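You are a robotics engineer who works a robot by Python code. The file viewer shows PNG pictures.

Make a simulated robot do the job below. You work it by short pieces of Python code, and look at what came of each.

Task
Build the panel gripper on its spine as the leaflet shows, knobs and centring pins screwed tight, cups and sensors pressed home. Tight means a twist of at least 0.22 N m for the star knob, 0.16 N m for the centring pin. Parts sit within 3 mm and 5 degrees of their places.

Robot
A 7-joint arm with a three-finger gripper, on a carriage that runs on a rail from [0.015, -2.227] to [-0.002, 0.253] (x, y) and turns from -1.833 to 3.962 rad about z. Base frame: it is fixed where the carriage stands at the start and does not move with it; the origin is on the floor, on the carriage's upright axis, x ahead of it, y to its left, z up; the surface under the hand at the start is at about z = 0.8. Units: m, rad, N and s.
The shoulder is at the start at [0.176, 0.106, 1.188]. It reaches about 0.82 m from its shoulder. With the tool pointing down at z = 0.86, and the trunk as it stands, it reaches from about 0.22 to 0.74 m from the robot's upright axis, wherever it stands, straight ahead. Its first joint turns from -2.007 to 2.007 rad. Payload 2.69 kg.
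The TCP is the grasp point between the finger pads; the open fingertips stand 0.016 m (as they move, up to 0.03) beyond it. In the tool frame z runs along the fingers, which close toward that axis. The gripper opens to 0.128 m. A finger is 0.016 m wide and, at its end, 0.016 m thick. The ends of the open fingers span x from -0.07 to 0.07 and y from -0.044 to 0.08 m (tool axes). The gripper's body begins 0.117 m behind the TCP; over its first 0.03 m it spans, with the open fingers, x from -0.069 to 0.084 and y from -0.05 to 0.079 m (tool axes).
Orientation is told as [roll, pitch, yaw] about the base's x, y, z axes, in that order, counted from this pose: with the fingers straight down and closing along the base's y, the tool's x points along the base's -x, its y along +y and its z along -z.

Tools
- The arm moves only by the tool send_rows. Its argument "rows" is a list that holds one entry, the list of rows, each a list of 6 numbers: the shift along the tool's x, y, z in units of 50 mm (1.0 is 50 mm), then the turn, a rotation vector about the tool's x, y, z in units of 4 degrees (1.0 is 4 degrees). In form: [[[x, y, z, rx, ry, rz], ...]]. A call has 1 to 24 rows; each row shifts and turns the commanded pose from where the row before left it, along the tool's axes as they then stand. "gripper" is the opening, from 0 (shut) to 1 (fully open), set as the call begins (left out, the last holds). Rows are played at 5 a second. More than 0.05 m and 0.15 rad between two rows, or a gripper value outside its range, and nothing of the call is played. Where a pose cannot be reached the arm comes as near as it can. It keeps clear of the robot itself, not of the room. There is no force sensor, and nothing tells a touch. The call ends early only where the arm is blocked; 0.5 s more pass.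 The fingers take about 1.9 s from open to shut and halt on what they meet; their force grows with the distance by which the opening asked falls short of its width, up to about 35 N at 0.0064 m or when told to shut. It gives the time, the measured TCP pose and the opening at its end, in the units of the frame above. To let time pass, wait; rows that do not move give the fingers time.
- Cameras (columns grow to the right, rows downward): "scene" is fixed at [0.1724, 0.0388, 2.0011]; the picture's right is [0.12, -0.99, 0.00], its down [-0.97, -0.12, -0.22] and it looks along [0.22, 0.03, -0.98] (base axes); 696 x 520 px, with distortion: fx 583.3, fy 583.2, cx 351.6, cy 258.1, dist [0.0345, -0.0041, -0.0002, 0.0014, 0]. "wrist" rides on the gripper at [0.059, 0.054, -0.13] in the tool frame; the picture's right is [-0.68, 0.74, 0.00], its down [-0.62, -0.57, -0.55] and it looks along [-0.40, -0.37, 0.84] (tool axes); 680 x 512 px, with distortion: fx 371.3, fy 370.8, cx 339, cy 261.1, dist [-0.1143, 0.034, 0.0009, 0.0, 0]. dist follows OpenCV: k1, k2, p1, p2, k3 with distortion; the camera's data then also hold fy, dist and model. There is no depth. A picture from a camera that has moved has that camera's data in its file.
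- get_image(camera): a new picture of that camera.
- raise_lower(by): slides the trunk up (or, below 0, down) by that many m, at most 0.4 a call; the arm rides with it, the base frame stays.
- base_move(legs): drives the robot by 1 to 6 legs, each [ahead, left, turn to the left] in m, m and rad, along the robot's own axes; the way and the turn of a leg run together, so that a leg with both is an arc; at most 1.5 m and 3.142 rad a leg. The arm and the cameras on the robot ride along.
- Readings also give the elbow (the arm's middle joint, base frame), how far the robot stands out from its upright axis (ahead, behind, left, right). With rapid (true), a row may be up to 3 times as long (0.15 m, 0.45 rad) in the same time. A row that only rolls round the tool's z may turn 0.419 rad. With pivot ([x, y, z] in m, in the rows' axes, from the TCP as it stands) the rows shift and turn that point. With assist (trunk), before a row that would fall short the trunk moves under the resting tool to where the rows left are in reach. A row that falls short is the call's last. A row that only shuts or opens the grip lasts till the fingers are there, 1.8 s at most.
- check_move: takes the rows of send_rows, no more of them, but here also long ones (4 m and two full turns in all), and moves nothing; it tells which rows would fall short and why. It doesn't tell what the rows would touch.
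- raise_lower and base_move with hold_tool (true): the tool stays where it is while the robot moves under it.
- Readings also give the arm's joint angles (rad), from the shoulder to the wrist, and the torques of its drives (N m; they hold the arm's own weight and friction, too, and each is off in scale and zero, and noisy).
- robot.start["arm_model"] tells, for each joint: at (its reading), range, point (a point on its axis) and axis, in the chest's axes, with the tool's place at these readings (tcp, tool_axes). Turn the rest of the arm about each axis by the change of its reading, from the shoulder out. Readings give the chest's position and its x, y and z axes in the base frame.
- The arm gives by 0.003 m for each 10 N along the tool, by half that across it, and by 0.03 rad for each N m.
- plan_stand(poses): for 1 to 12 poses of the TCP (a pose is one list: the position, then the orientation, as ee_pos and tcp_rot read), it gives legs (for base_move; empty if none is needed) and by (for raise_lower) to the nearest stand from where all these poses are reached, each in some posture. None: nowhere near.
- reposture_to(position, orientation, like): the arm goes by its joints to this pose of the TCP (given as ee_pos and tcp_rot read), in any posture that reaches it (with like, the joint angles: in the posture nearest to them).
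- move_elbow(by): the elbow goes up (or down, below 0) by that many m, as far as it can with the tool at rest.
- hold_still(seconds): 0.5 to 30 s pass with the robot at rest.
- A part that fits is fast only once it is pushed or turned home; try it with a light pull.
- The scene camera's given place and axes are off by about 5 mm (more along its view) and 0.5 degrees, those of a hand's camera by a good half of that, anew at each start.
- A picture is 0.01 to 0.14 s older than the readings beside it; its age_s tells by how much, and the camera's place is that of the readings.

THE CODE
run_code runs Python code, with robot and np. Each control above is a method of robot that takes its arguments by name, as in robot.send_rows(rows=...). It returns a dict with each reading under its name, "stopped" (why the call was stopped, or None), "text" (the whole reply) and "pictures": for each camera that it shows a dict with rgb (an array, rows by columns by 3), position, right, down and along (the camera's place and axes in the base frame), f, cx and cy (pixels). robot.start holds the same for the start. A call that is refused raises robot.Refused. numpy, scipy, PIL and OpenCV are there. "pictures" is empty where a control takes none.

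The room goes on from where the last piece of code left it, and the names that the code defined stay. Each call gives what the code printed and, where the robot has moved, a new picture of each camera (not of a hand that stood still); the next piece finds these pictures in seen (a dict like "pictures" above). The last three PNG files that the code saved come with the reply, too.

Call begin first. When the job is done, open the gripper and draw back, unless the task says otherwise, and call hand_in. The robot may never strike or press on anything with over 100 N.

Request:
begin()

```text
The code runs in /workdir/runs/start0.
t: 0.0
ee_pos: [0.4966, 0.322, 1.1852]
tcp_rot: [-0.001, 0.002, -0.001]
grip_width: 0.1279
joint angles: [-0.738, 0.145, 0.428, 1.251, -0.545, 1.761, 0.049]
joint torques: [0.1, -0.69, -12.2, -5.82, -0.08, -0.27, -0.06]
elbow: [0.3004, 0.1904, 1.4533]
trunk travel left (down, up): [-0.825, 0.165]
robot x, y, heading: [-0.0024, 0.0003, -0.0]
stands out: [0.577, 0.219, 0.464, 2.438]
chest position: [0.0013, -0.0007, 1.2075]
chest axes: [[1.0, 0.0, 0.0], [0.0, 1.0, 0.0], [0.0, 0.0, 1.0]]
at 0 s; pictures: scene, wrist
```

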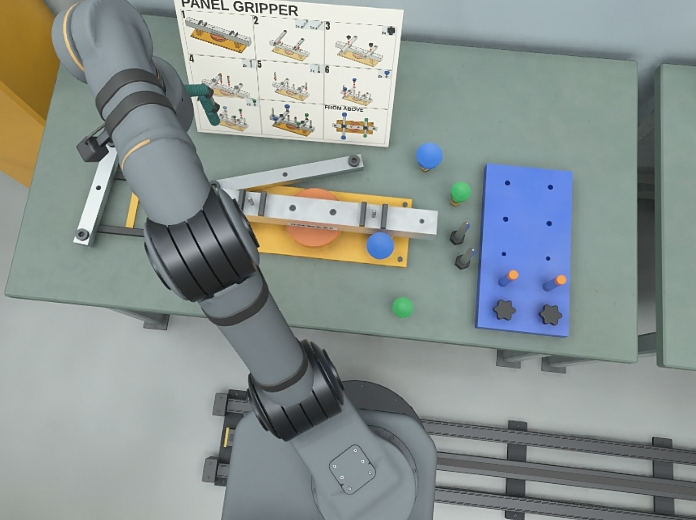

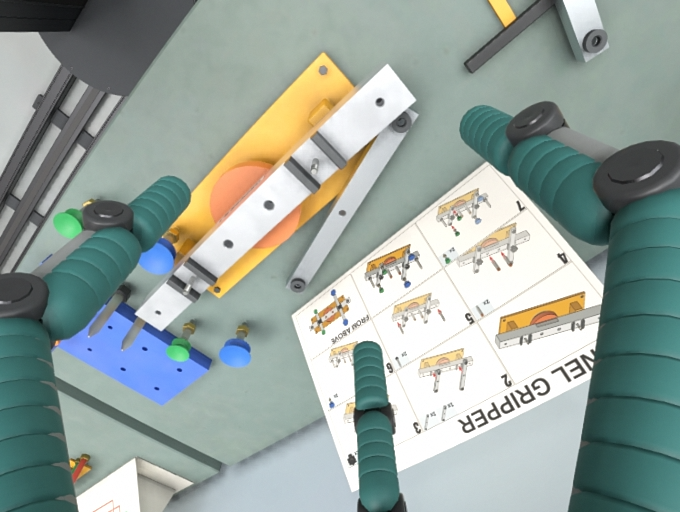

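```python
import cv2, time
from PIL import Image
print(robot.start.keys())
for k,v in robot.start.items():
    if k not in ('pictures',): print(k, v)
for c,p in robot.start['pictures'].items():
    print(c,{k:(v if k!='rgb' else v.shape) for k,v in p.items()})
s=robot.start['pictures']['scene']['rgb']
Image.fromarray(s).resize((1392,1040),Image.LANCZOS).save('a.png')
Image.fromarray(s[0:160,170:420]).resize((1500,960),Image.LANCZOS).save('b.png')
print([m for m in dir(robot) if not m.startswith('_')])
```

```text
dict_keys(['stopped', 'text', 't', 'ee_pos', 'tcp_rot', 'grip_width', 'joint angles', 'joint torques', 'elbow', 'trunk travel left (down, up)', 'robot x, y, heading', 'stands out', 'chest position', 'chest axes', 'pictures', 'arm_model'])
stopped None
text t: 0.0
ee_pos: [0.4966, 0.322, 1.1852]
tcp_rot: [-0.001, 0.002, -0.001]
grip_width: 0.1279
joint angles: [-0.738, 0.145, 0.428, 1.251, -0.545, 1.761, 0.049]
joint torques: [0.1, -0.69, -12.2, -5.82, -0.08, -0.27, -0.06]
elbow: [0.3004, 0.1904, 1.4533]
trunk travel left (down, up): [-0.825, 0.165]
robot x, y, heading: [-0.0024, 0.0003, -0.0]
stands out: [0.577, 0.219, 0.464, 2.438]
chest position: [0.0013, -0.0007, 1.2075]
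chest axes: [[1.0, 0.0, 0.0], [0.0, 1.0, 0.0], [0.0, 0.0, 1.0]]
t 0.0
ee_pos [0.4966, 0.322, 1.1852]
tcp_rot [-0.001, 0.002, -0.001]
grip_width 0.1279
joint angles [-0.738, 0.145, 0.428, 1.251, -0.545, 1.761, 0.049]
joint torques [0.1, -0.69, -12.2, -5.82, -0.08, -0.27, -0.06]
elbow [0.3004, 0.1904, 1.4533]
trunk travel left (down, up) [-0.825, 0.165]
robot x, y, heading [-0.0024, 0.0003, -0.0]
stands out [0.577, 0.219, 0.464, 2.438]
chest position [0.0013, -0.0007, 1.2075]
chest axes [[1.0, 0.0, 0.0], [0.0, 1.0, 0.0], [0.0, 0.0, 1.0]]
arm_model {'at': [-0.7388, 0.14539, 0.42778, 1.2521, -0.54419, 1.76051, 0.04904], 'range': [[-1.95477, 1.95477], [-2.35619, 2.35619], [-0.31416, 2.70526], [0.03491, 2.56563], [-2.86234, 2.86234], [-2.86234, 2.86234], [-3.00197, 3.00197]], 'point': [[0.06, 0.0, -0.1], [0.1761, 0.1057, -0.02], [0.1761, 0.1057, 0.0], [0.3013, 0.1902, 0.2468], [0.366, 0.2338, 0.2736], [0.4966, 0.3219, 0.2563], [0.4966, 0.3219, 0.1863]], 'axis': [[0.0, 0.0, -1.0], [0.0, 0.0, -1.0], [-0.5592, 0.8291, 0.0], [-0.5592, 0.8291, 0.0], [0.8241, 0.5558, -0.1088], [-0.0425, 0.8649, -0.5001], [0.0, 0.0001, -1.0]], 'slides': [False, False, False, False, False, False, False], 'tcp': [0.4966, 0.3219, -0.0237], 'tool_axes': [[-1.0, -0.0001, 0.0], [-0.0001, 1.0, 0.0001], [0.0, 0.0001, -1.0]]}
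scene {'position': array([0.1724, 0.0388, 2.0011]), 'right': array([ 0.12  , -0.9928,  0.    ]), 'down': array([-0.9684, -0.1171, -0.2201]), 'along': array([ 0.2185,  0.0264, -0.9755]), 'f': 583.3, 'cx': 351.6, 'cy': 258.1, 'fy': 583.2, 'dist': array([ 0.0345, -0.0041, -0.0002,  0.0014,  0.    ]), 'model': 'radial', 'age_s': 0.04, 'rgb': (520, 696, 3)}
wrist {'position': array([0.4373, 0.3749, 1.316 ]), 'right': array([ 6.757e-01,  7.371e-01, -5.000e-04]), 'down': array([ 0.6166, -0.565 ,  0.5482]), 'along': array([ 0.4038, -0.3708, -0.8363]), 'f': 371.3, 'cx': 339.0, 'cy': 261.1, 'fy': 370.8, 'dist': array([-0.1143,  0.034 ,  0.0009,  0.    ,  0.    ]), 'model': 'radial', 'age_s': 0.024, 'rgb': (512, 680, 3)}
['Refused', 'start']
at 0 s; pictures: a.png, b.png
```

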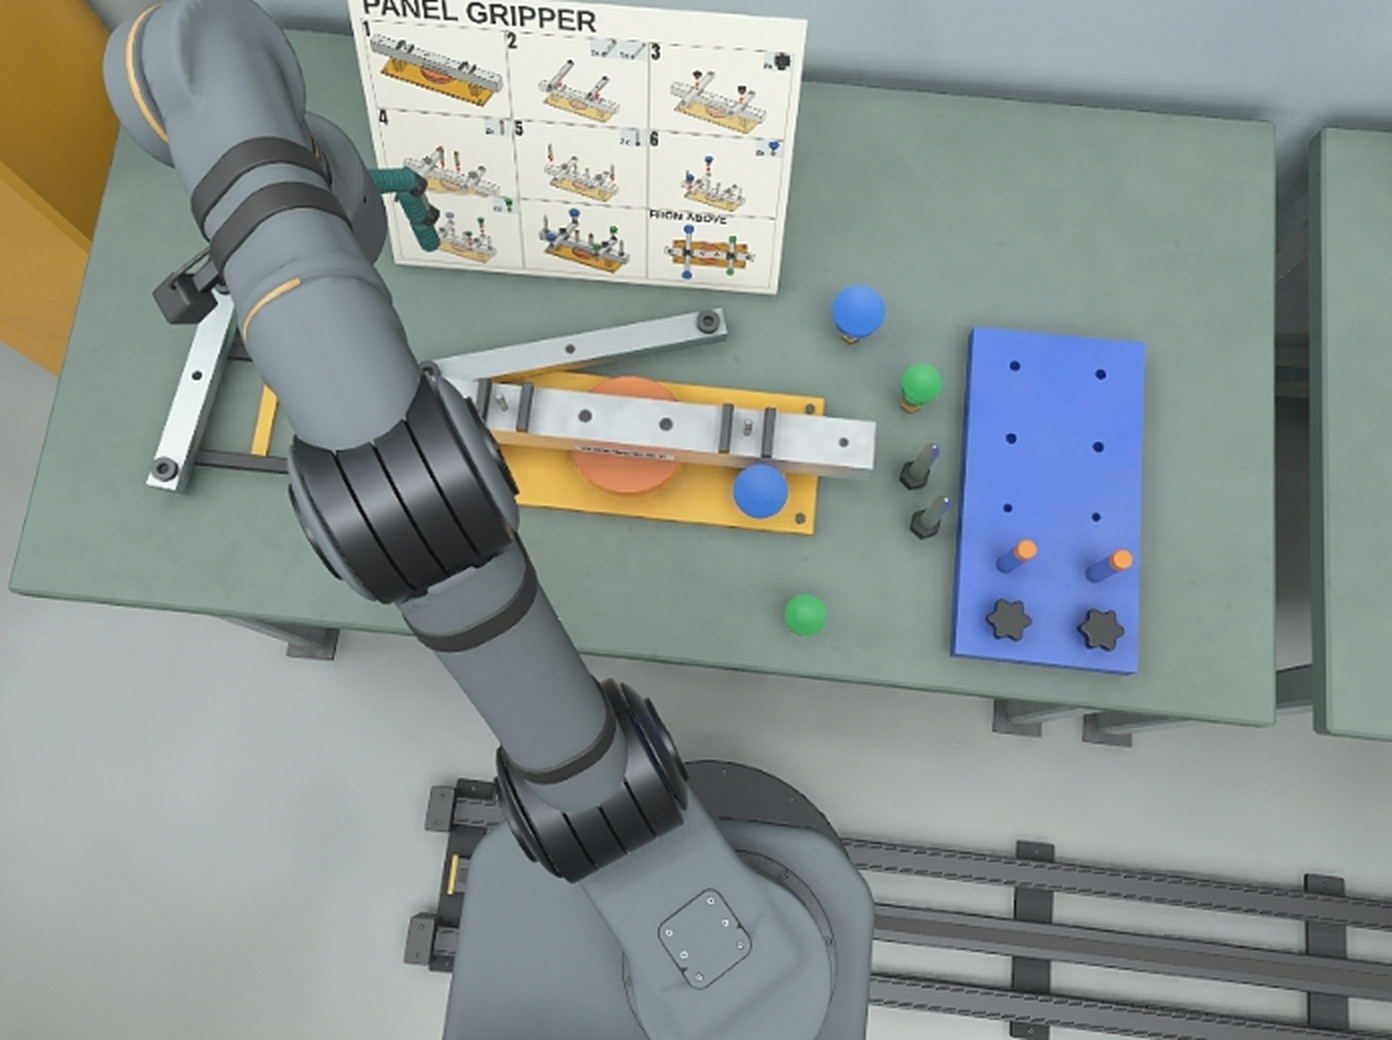

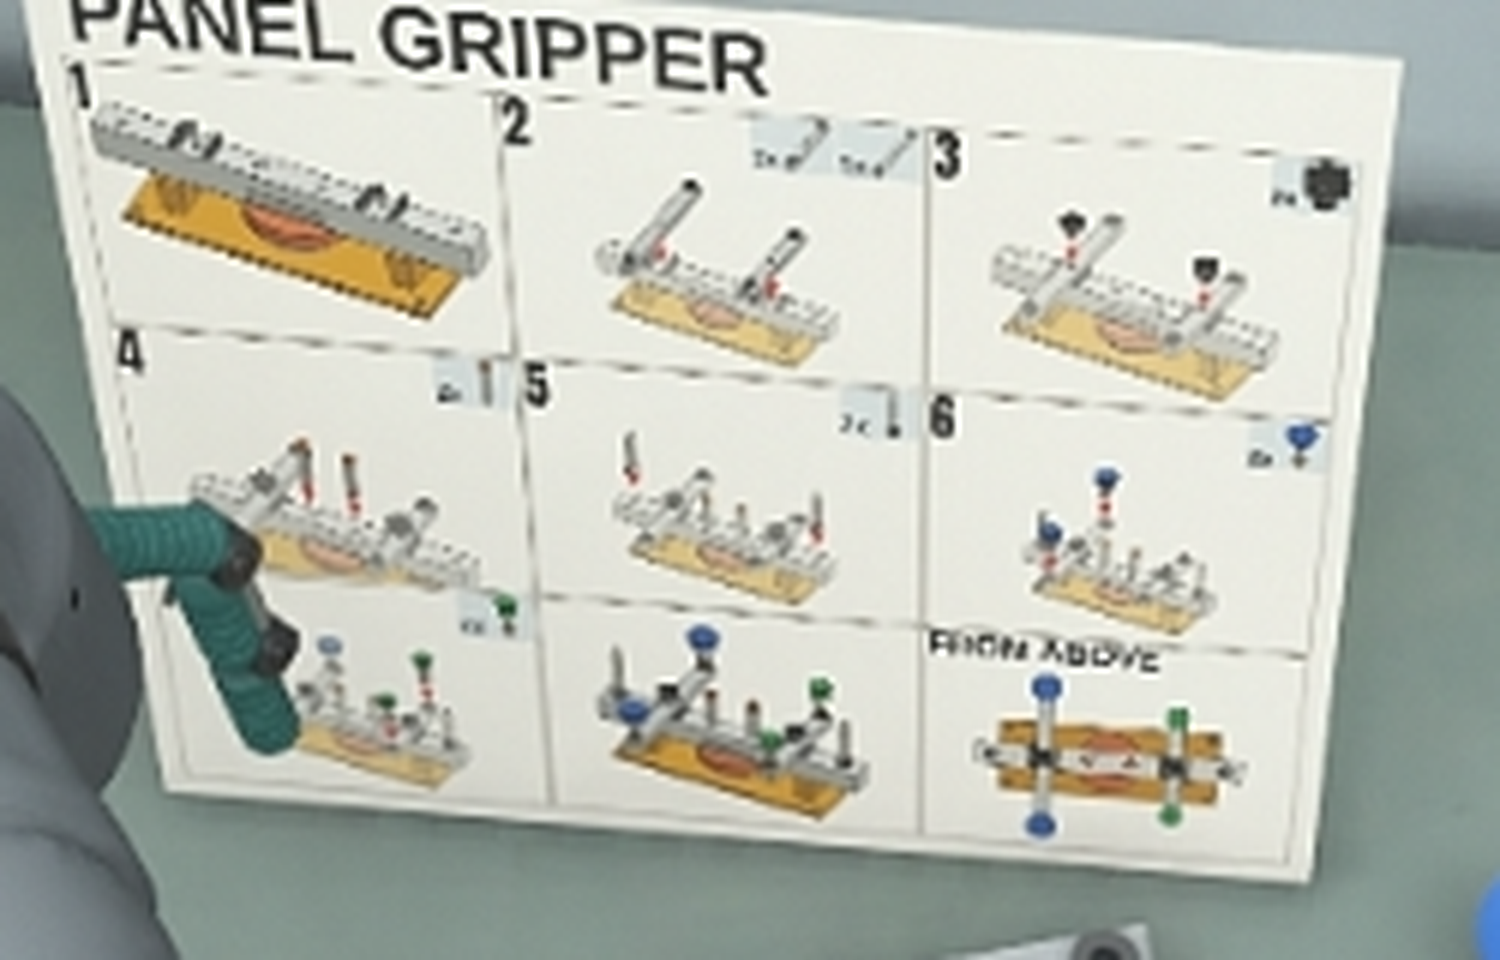

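```python
from scipy.spatial.transform import Rotation as Rot
np.set_printoptions(precision=4,suppress=True,linewidth=160)
R0=np.diag([-1.,1,-1])
def rpy2R(r): return Rot.from_euler('xyz',r).as_matrix()@R0
def R2rpy(R): return Rot.from_matrix(R@R0.T).as_euler('xyz')
S={'last':robot.start}
def upd(r):
    if 'ee_pos' in r: S['last']=r
    return r
def pose():
    r=S['last']; return np.array(r['ee_pos']), rpy2R(r['tcp_rot'])
def K(p): return np.array([[p['f'],0,p['cx']],[0,p['fy'],p['cy']],[0,0,1.]])
def camR(p): return np.array([p['right'],p['down'],p['along']]).T
def ray(p,uv):
    n=cv2.undistortPointsIter(np.array(uv,float).reshape(-1,1,2),K(p),np.array(p['dist'],float),None,None,(cv2.TERM_CRITERIA_COUNT|cv2.TERM_CRITERIA_EPS,50,1e-9)).reshape(-1,2)
    d=np.c_[n,np.ones(len(n))]@camR(p).T
    d/=np.linalg.norm(d,axis=1)[:,None]
    return d if np.ndim(uv)>1 else d[0]
def onz(p,uv,z):
    d=ray(p,uv); o=np.array(p['position'])
    if d.ndim==1: return o+d*(z-o[2])/d[2]
    return o+d*((z-o[2])/d[:,2])[:,None]
def proj(p,P):
    P2=np.atleast_2d(np.array(P,float)); Pc=(P2-p['position'])@camR(p)
    uv,_=cv2.projectPoints(Pc,np.zeros(3),np.zeros(3),K(p),np.array(p['dist'],float))
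    uv=uv.reshape(-1,2); return uv if np.ndim(P)>1 else uv[0]
def tri(obs):
    A=np.zeros((3,3));b=np.zeros(3)
    for p,uv in obs:
        d=ray(p,uv);M=np.eye(3)-np.outer(d,d);A+=M;b+=M@p['position']
    X=np.linalg.solve(A,b)
    return X,[np.round(proj(p,X)-uv,1) for p,uv in obs]
sc0=robot.start['pictures']['scene']; w0=robot.start['pictures']['wrist']
for n,a,b in [('holeR',(421.8,221),(156.5,315)),('hole2',(333,212),(228,244)),('hole1',(292.5,208),(269,205)),('barend',(354,160.5),(297,285)),('barmid',(285,174.5),(343,213)),('blue',(429,156),(236,352)),('short',(82,234),(595,41)),('leafBR',(388.5,146.5),(291,316)),('leafBL',(197,131),(487,162)),('leafTR',(403,10),(352,490)),('plate',(405,204.5),(216,290))]:
    print(n,*tri([(sc0,a),(w0,b)]))
```

```text
holeR [ 0.5112 -0.0583  0.9189] [array([ 0.8, -3.6]), array([-3.1, -3.8])]
hole2 [0.5094 0.1142 0.9164] [array([ 0.9, -3.5]), array([-3.3, -4.6])]
hole1 [0.5083 0.1931 0.9174] [array([ 1.1, -3.8]), array([-3.6, -5.6])]
barend [0.6447 0.0907 0.8509] [array([ 0.1, -2.5]), array([-2.3, -2.4])]
barmid [0.597 0.229 0.856] [array([ 0.3, -3.6]), array([-3.5, -4.3])]
blue [ 0.6556 -0.0612  0.8902] [array([ 0.1, -2.2]), array([-1.9, -1.9])]
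short [0.2066 0.1238 1.847 ] [array([-25. ,  -9.6]), array([ 5.8, -2.3])]
leafBR [0.6934 0.022  0.831 ] [array([-0. , -2.5]), array([-2.2, -2.1])]
leafBL [0.6416 0.4088 0.9139] [array([-0.5, -1.8]), array([-2.7, -1.8])]
leafTR [0.8407 0.028  1.0785] [array([-0.2, -0.5]), array([-0.7, -0.4])]
plate [ 0.5685 -0.0273  0.8324] [array([ 0.5, -2.9]), array([-2.4, -2.9])]
at 0 s; pictures: none, as the robot has not moved
```

```python
p0,Rt0=pose()
Rtc0=Rt0.T@camR(w0); ptc0=Rt0.T@(w0['position']-p0); print(Rtc0,ptc0)
def mkrows(p,R,p1,R1,step=0.04,ang=0.13,n=None):
    dr=Rot.from_matrix(R.T@R1).as_rotvec(); dp=p1-p
    if n is None: n=max(1,int(np.ceil(max(np.linalg.norm(dp)/step,np.linalg.norm(dr)/ang)-1e-6)))
    rows=[];Rc=R.copy()
    for i in range(n):
        rows.append(list(Rc.T@dp/n/0.05)+list(dr/n/np.radians(4)))
        Rc=Rc@Rot.from_rotvec(dr/n).as_matrix()
    return [[float(x) for x in r] for r in rows]
def brief(r):
    print('t',r['t'],'pos',r['ee_pos'],'rot',r['tcp_rot'],'grip',r['grip_width'],'q',r['joint angles'],'stopped',r['stopped'])
def move(p1,R1=None,grip=None,step=0.04,ang=0.13,n=None,quiet=False,**kw):
    p,R=pose(); p1=np.array(p1,float)
    if R1 is None: R1=R
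    rows=mkrows(p,R,p1,R1,step,ang,n)
    for i in range(0,len(rows),24):
        a=dict(rows=[rows[i:i+24]],**kw)
        if grip is not None: a['gripper']=float(grip)
        r=upd(robot.send_rows(**a))
        if r['stopped']: print('STOP',r['text']); break
    if not quiet: brief(r)
    return r
def chk(p1,R1):
    p,R=pose(); rows=mkrows(p,R,np.array(p1,float),R1)
    if len(rows)>24: rows=mkrows(p,R,np.array(p1,float),R1,n=24)
    r=robot.check_move(rows=[rows]); print(r['text']); return r
def RY(yaw,pitch=0,roll=0): return rpy2R(np.radians([roll,pitch,yaw]))
def Rax(ax,deg): 
    ax=np.array(ax,float); return Rot.from_rotvec(ax/np.linalg.norm(ax)*np.radians(deg)).as_matrix()
PICS=[]
def snap(cam='wrist'):
    r=robot.get_image(camera=cam); p=r['pictures'][cam]
    if 'ee_pos' in r: upd(r)
    p=dict(p); p['tp'],p['tR']=pose(); p['cam']=cam; p['id']=len(PICS); p['grip']=S['last']['grip_width']; PICS.append(p); return p
w0=dict(w0); w0['tp'],w0['tR']=p0,Rt0; w0['id']=0; w0['cam']='wrist'; PICS.append(w0)
R1=Rax([0,1,0],-15)@RY(42.6)
cam=np.array([0.53,0.23,1.20]); p1=cam-R1@ptc0; print(p1, R1@Rtc0)
chk(p1,R1)
```

```text
[[-0.675  -0.6161 -0.4058]
 [ 0.7378 -0.5649 -0.3696]
 [-0.0016 -0.5489  0.8359]] [ 0.0596  0.0527 -0.1307]
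[0.6407 0.2316 1.0943] [[-0.0029  0.6653  0.7465]
 [ 0.9999  0.0012  0.0027]
 [ 0.0009  0.7465 -0.6653]]
every row is in reach
at 0 s; pictures: scene, wrist
```

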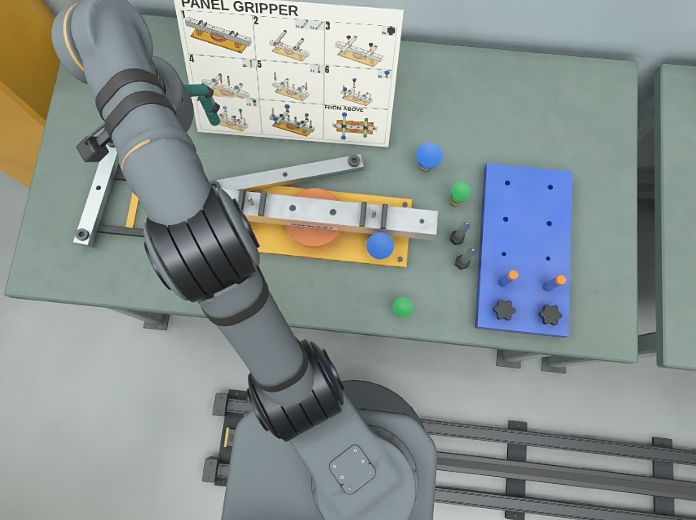

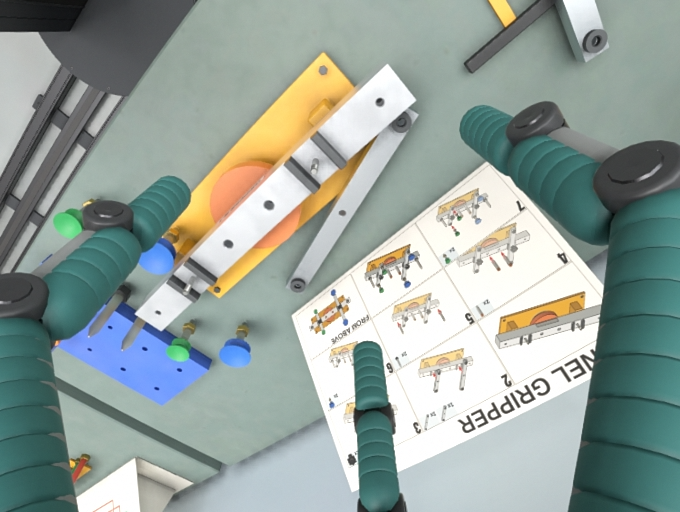

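```python
r=move(p1+[-0.01,0,0.01],R1); print(r['text']); a=snap()
Image.fromarray(a['rgb'][::-1,::-1]).resize((1700,1280),Image.LANCZOS).save('a.png')
```

```text
t 1.9 pos [0.6313, 0.2305, 1.103] rot [-0.181, -0.19, 0.763] grip 0.1279 q [-0.524, 0.124, 0.499, 1.529, -0.408, 1.023, -0.546] stopped None
t: 1.9
ee_pos: [0.6313, 0.2305, 1.103]
tcp_rot: [-0.181, -0.19, 0.763]
grip_width: 0.1279
joint angles: [-0.524, 0.124, 0.499, 1.529, -0.408, 1.023, -0.546]
joint torques: [-0.12, -0.29, -12.78, -6.05, -0.27, -0.8, 0.02]
elbow: [0.3495, 0.1453, 1.44]
joints allow a turn about the tool's z of: [3.84, -2.618]
trunk travel left (down, up): [-0.825, 0.165]
robot x, y, heading: [-0.0024, 0.0003, -0.0]
stands out: [0.712, 0.219, 0.464, 2.438]
chest position: [0.0013, -0.0007, 1.2075]
chest axes: [[1.0, 0.0, 0.0], [0.0, 1.0, 0.0], [0.0, 0.0, 1.0]]
at 2 s; pictures: scene, wrist, a.png
```

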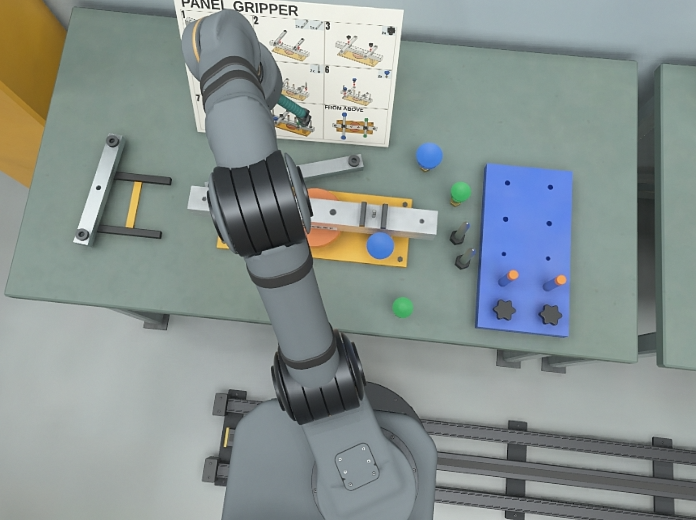

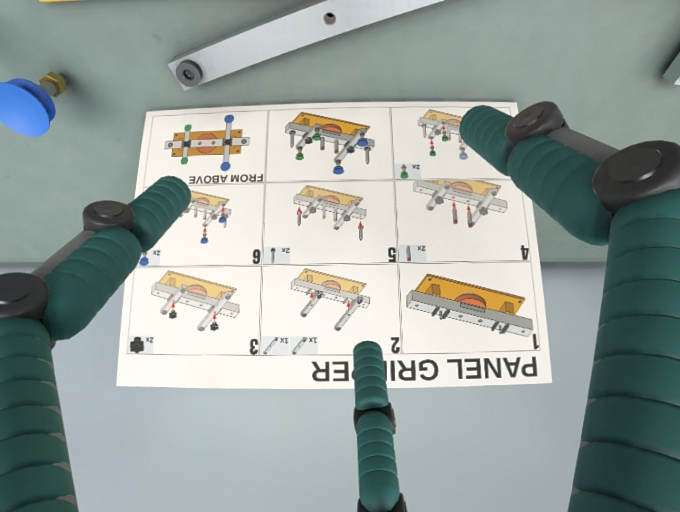

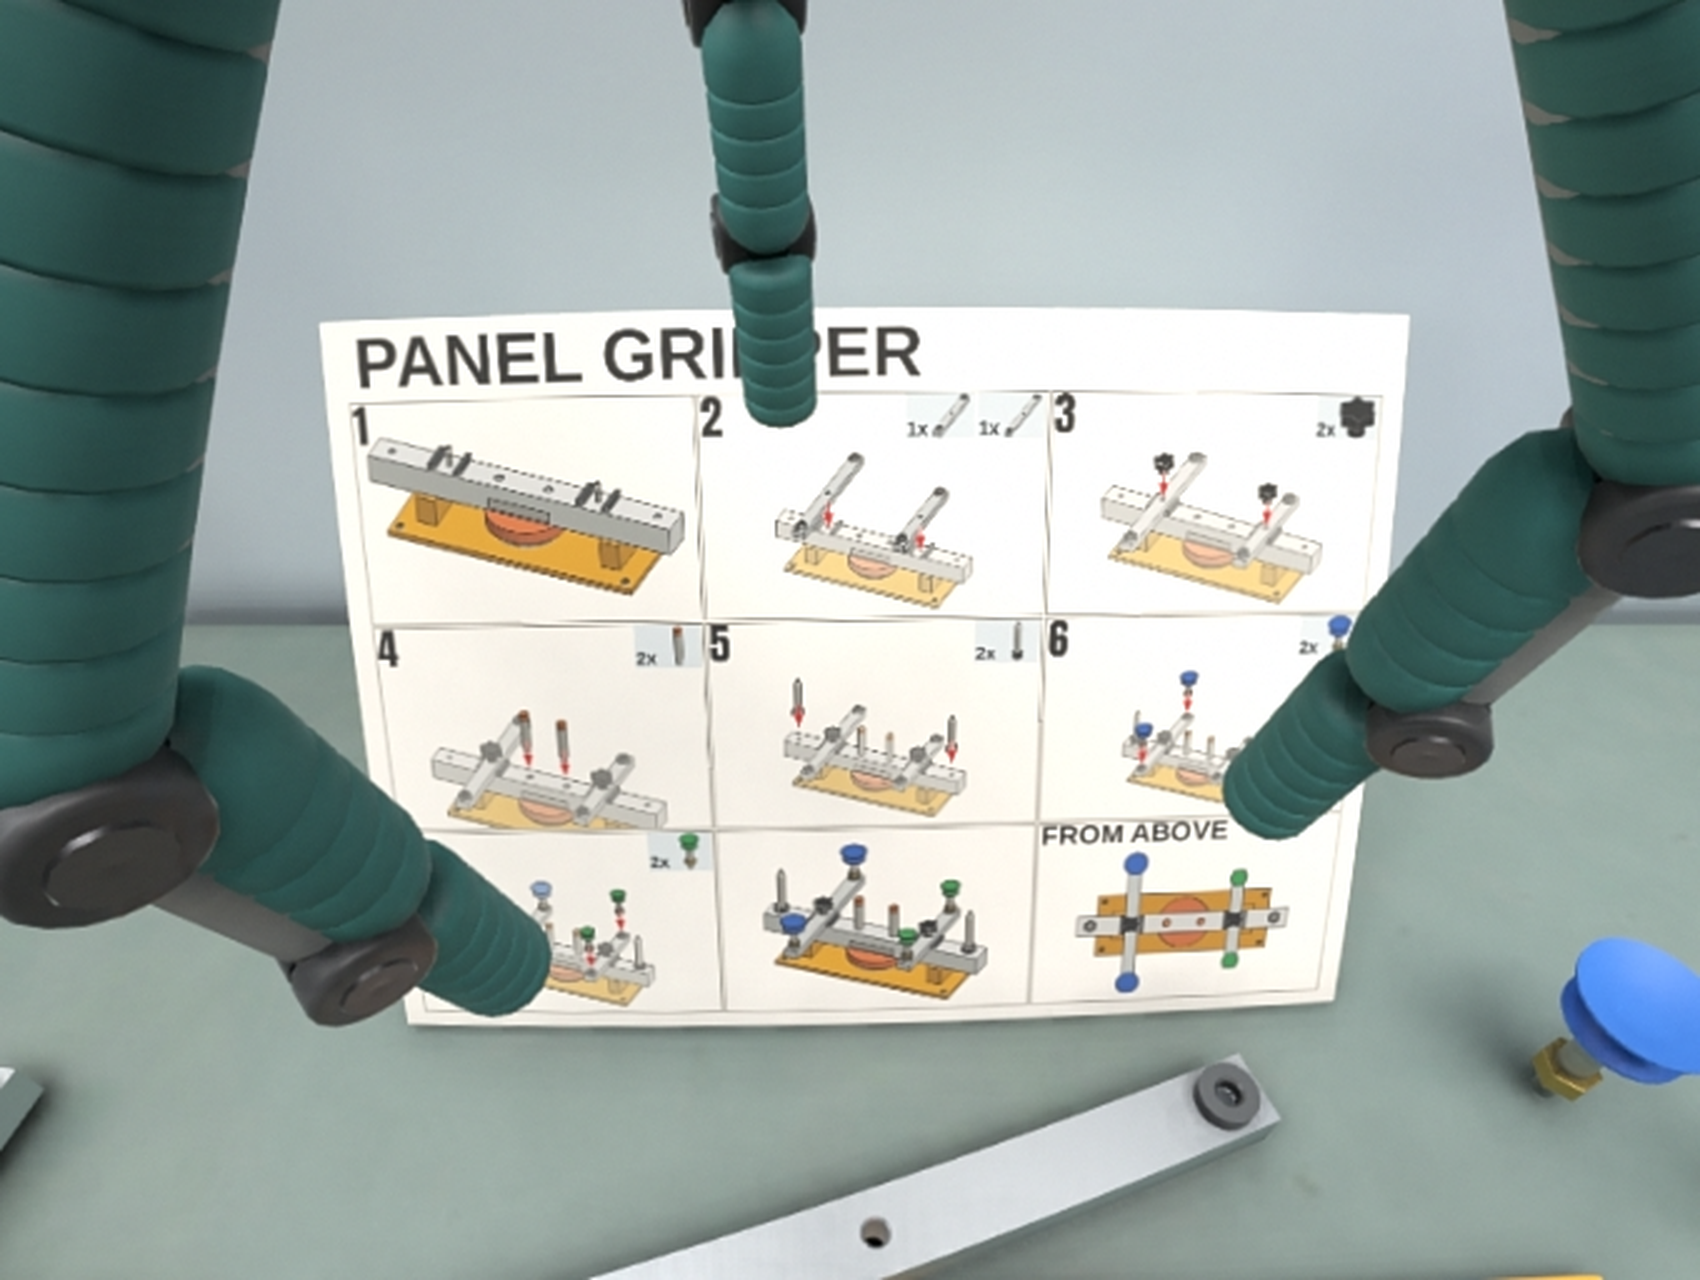

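```python
im=a['rgb'][::-1,::-1]
Image.fromarray(im[150:260,130:430]).resize((1800,660),Image.LANCZOS).save('a.png')
Image.fromarray(im[320:410,280:540]).resize((1820,630),Image.LANCZOS).save('b.png')
Image.fromarray(im[240:340,140:430]).resize((1740,600),Image.LANCZOS).save('c.png')
```

```text
at 2 s; pictures: a.png, b.png, c.png
```

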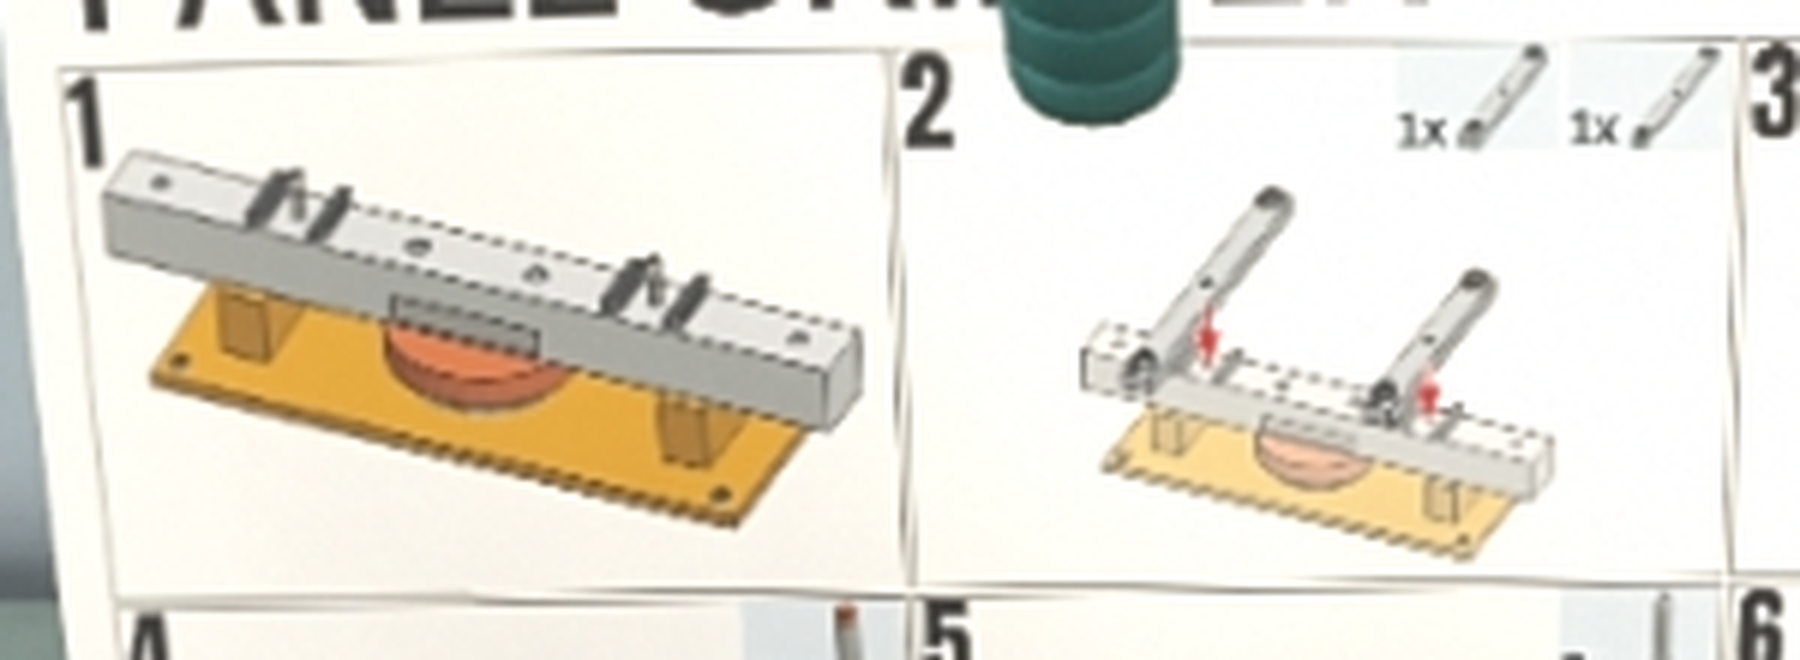

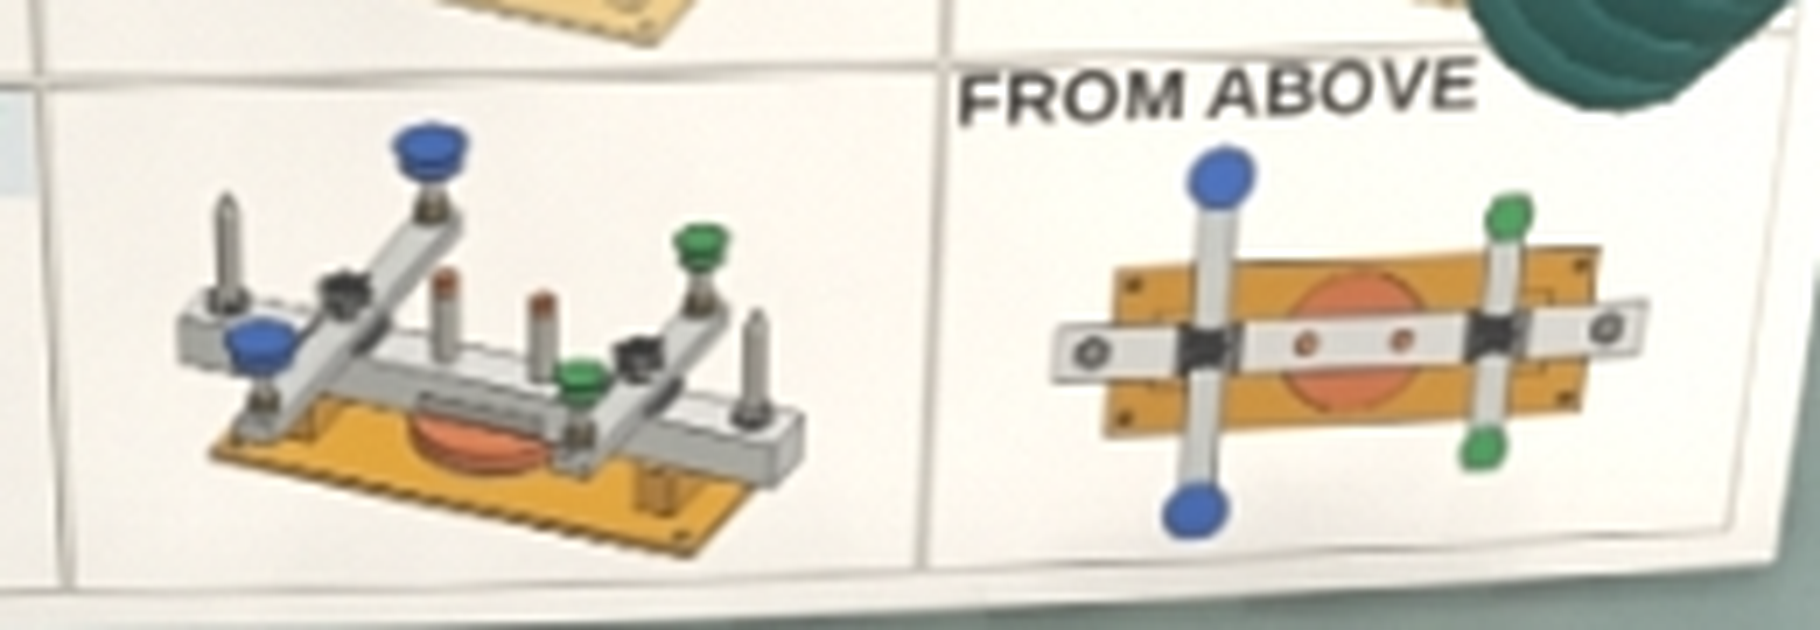

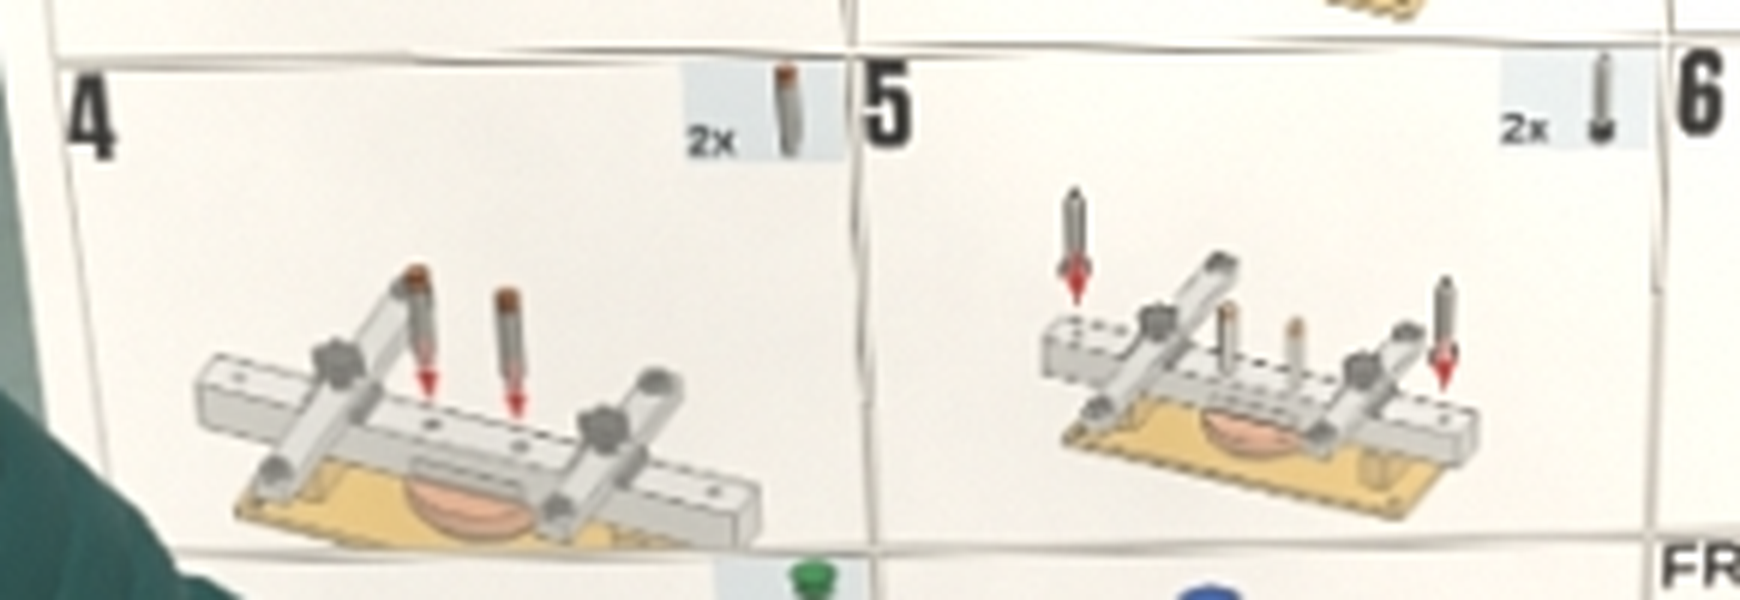

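```python
V={}
for nm,y in [('A',0.50),('B',0.25),('C',0.0)]:
    P=np.array([0.42 if nm!='A' else 0.38,y,1.08]); 
    r=move(P,RY(42.6)); V[nm]=snap()
    Image.fromarray(V[nm]['rgb'][::-1,::-1]).resize((1360,1024),Image.LANCZOS).save(nm+'.png')
print(r['text'])
```

```text
t 4.5 pos [0.3791, 0.501, 1.0814] rot [0.0, -0.006, 0.741] grip 0.1279 q [-0.948, -0.08, 0.672, 1.258, -0.414, 1.428, -0.122] stopped None
t 6.6 pos [0.4226, 0.2512, 1.0804] rot [0.0, 0.002, 0.743] grip 0.1279 q [-0.634, 0.047, 0.169, 2.101, -0.271, 1.021, -0.433] stopped None
t 8.6 pos [0.4187, -0.0019, 1.0796] rot [0.001, 0.005, 0.745] grip 0.1279 q [-0.089, 0.169, -0.08, 2.423, -0.248, 0.935, -1.073] stopped None
t: 8.6
ee_pos: [0.4187, -0.0019, 1.0796]
tcp_rot: [0.001, 0.005, 0.745]
grip_width: 0.1279
joint angles: [-0.089, 0.169, -0.08, 2.423, -0.248, 0.935, -1.073]
joint torques: [0.05, -0.1, -4.46, -5.05, -0.16, -0.23, -0.01]
elbow: [0.227, 0.0128, 1.4985]
joints allow a turn about the tool's z of: [4.363, -2.269]
trunk travel left (down, up): [-0.825, 0.165]
robot x, y, heading: [-0.0024, 0.0004, -0.0]
stands out: [0.506, 0.218, 0.464, 2.438]
chest position: [-0.0009, 0.0014, 1.2085]
chest axes: [[1.0, 0.0001, 0.0], [-0.0001, 1.0, -0.0007], [0.0, 0.0007, 1.0]]
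at 9 s; pictures: scene, wrist, A.png, B.png, C.png
```

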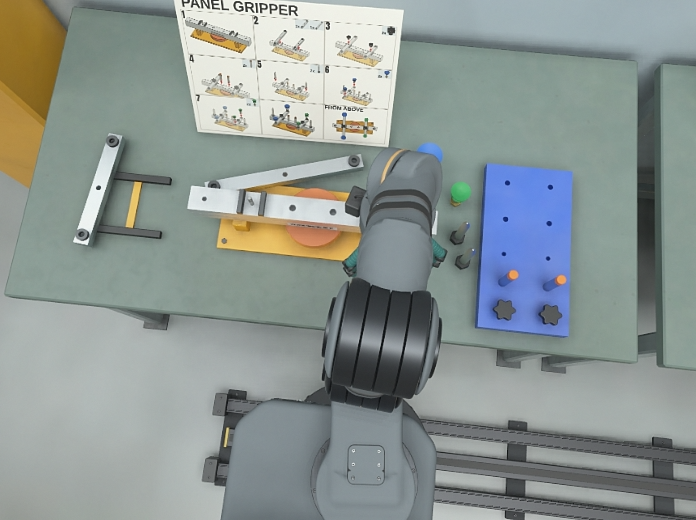

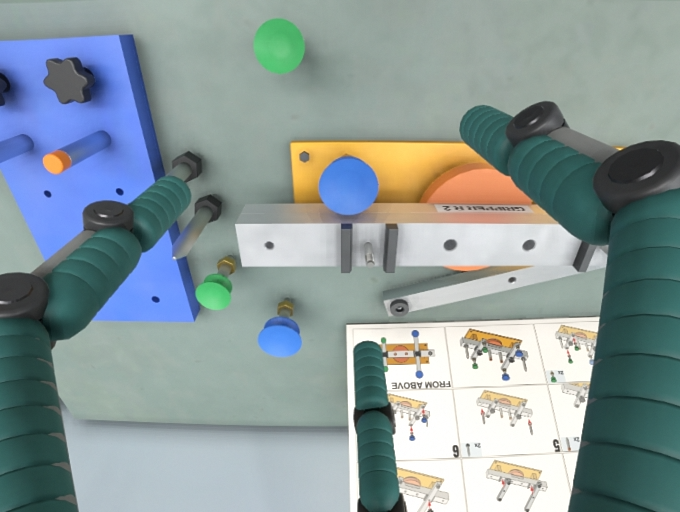

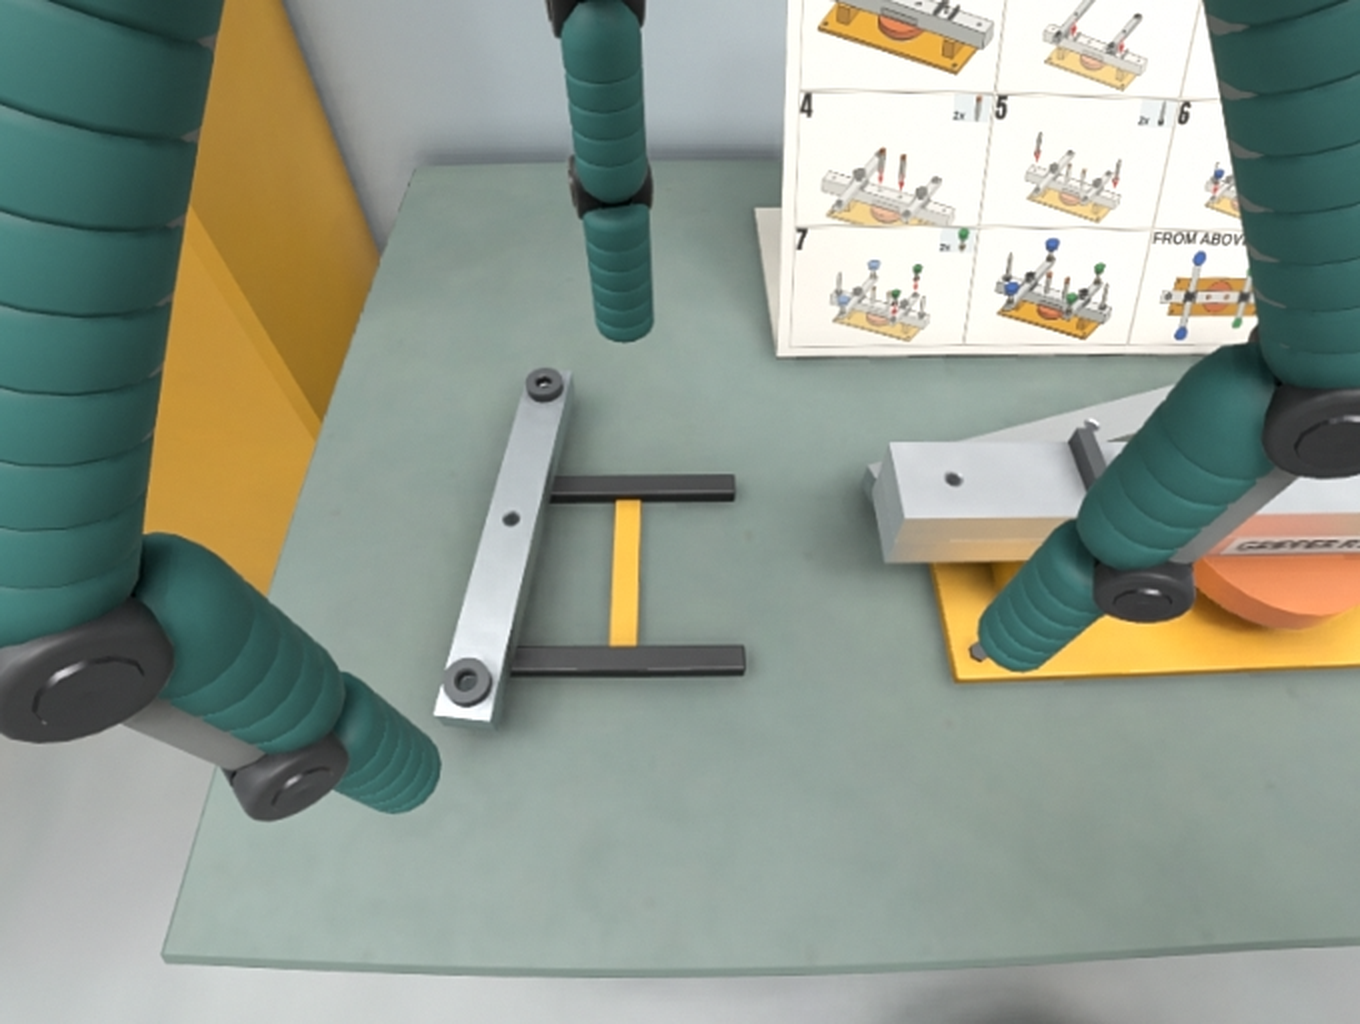

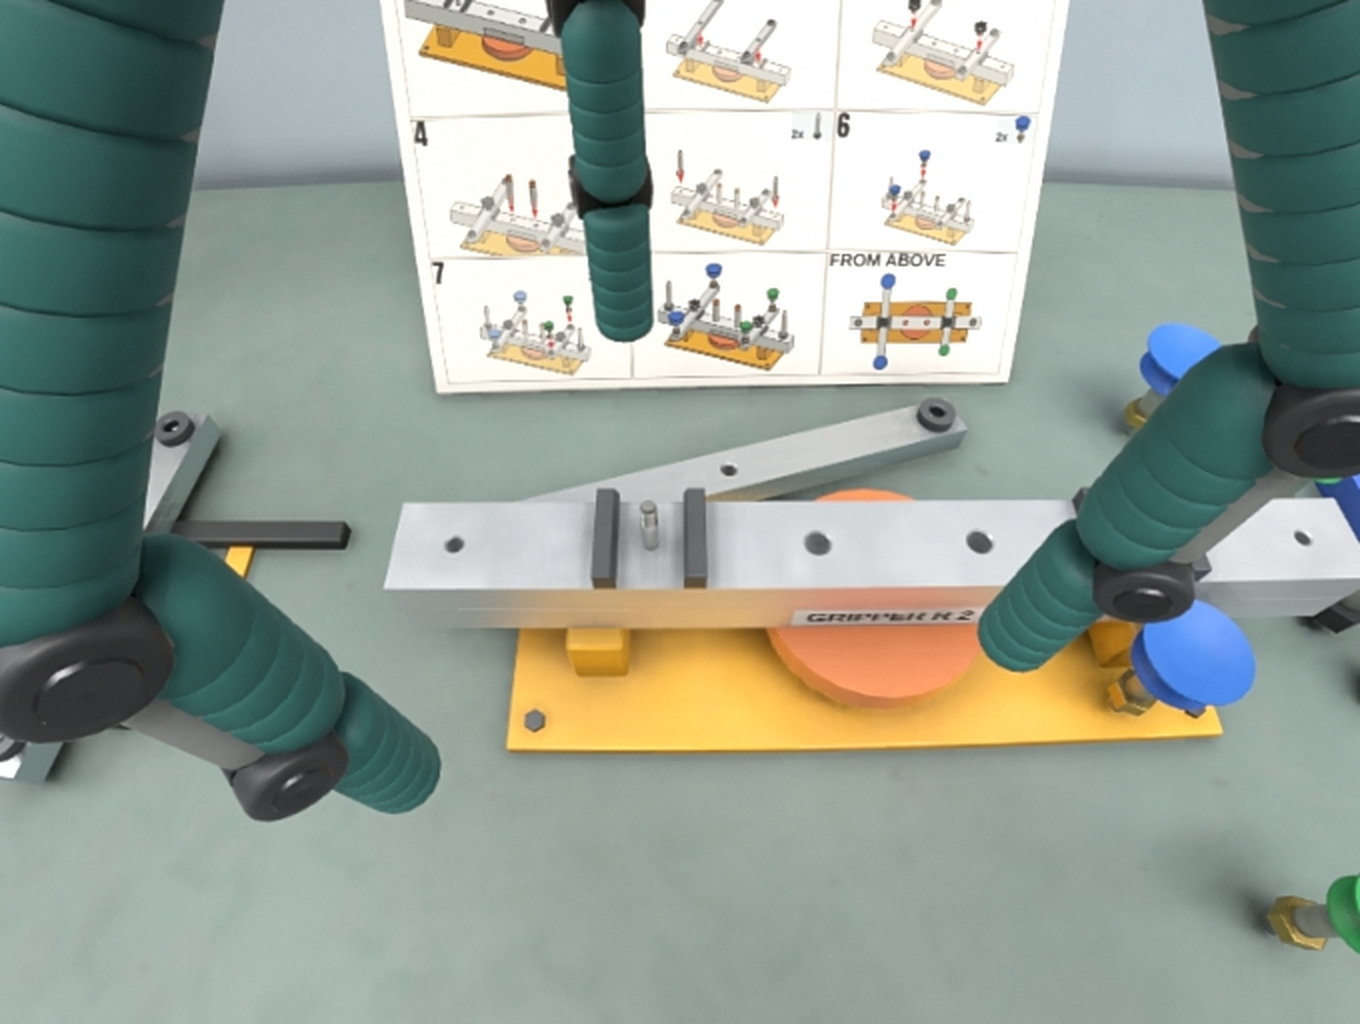

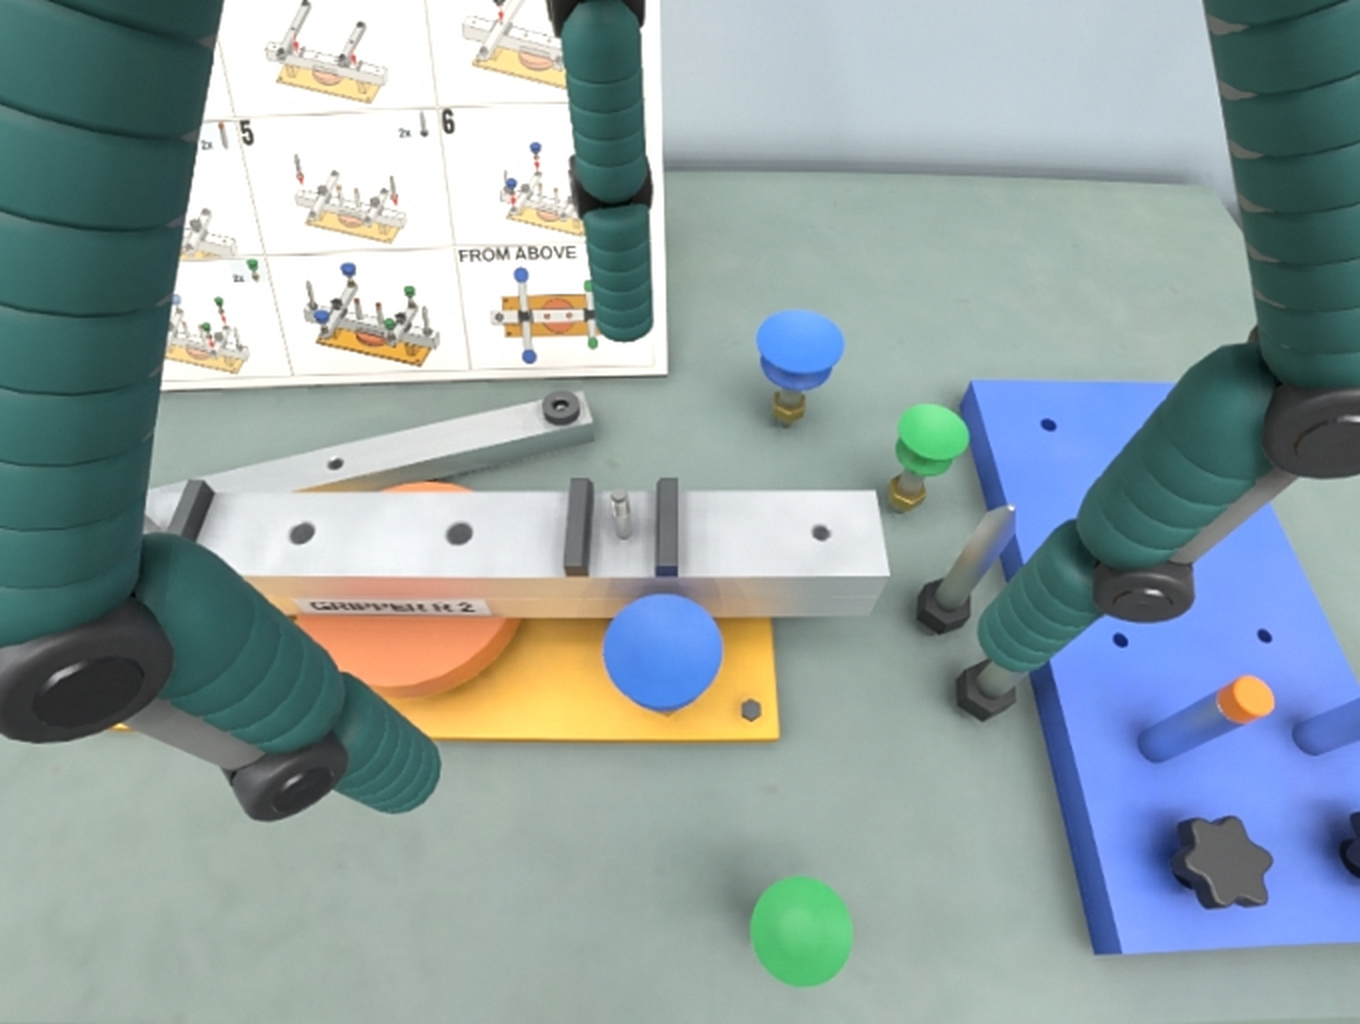

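```python
def show(p,nm,s=2,flip=True):
    im=p['rgb'][::-1,::-1] if flip else p['rgb']
    Image.fromarray(im).resize((int(im.shape[1]*s),int(im.shape[0]*s)),Image.LANCZOS).save(nm+'.png')
for nm,P,R in [('D',[0.42,-0.24,1.08],RY(42.6)),('E',[0.48,-0.08,1.08],RY(-47)),('F',[0.50,0.16,1.08],RY(-47))]:
    r=move(P,R); V[nm]=snap(); show(V[nm],nm,flip=False)
print(r['text'])
```

```text
t 10.4 pos [0.4207, -0.239, 1.0773] rot [-0.002, -0.002, 0.747] grip 0.1279 q [0.466, 0.188, 0.157, 2.143, -0.257, 0.981, -1.665] stopped None
t 13.6 pos [0.4798, -0.0806, 1.0813] rot [0.006, -0.001, -0.828] grip 0.1279 q [-0.112, 0.466, 0.161, 2.115, -0.264, 1.009, 0.199] stopped None
t 15.5 pos [0.4997, 0.1594, 1.0814] rot [-0.008, 0.0, -0.818] grip 0.1279 q [-0.559, 0.311, 0.272, 1.951, -0.298, 1.084, 0.777] stopped None
t: 15.5
ee_pos: [0.4997, 0.1594, 1.0814]
tcp_rot: [-0.008, 0.0, -0.818]
grip_width: 0.1279
joint angles: [-0.559, 0.311, 0.272, 1.951, -0.298, 1.084, 0.777]
joint torques: [0.49, -1.18, -9.73, -5.36, -0.01, -0.22, -0.09]
elbow: [0.303, 0.1106, 1.4757]
joints allow a turn about the tool's z of: [2.443, -4.014]
trunk travel left (down, up): [-0.825, 0.165]
robot x, y, heading: [-0.0024, 0.0003, -0.0]
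stands out: [0.573, 0.218, 0.464, 2.438]
chest position: [-0.0002, 0.0002, 1.2091]
chest axes: [[1.0, 0.0, 0.0], [0.0, 1.0, 0.0], [0.0, 0.0, 1.0]]
at 16 s; pictures: scene, wrist, D.png, E.png, F.png
```

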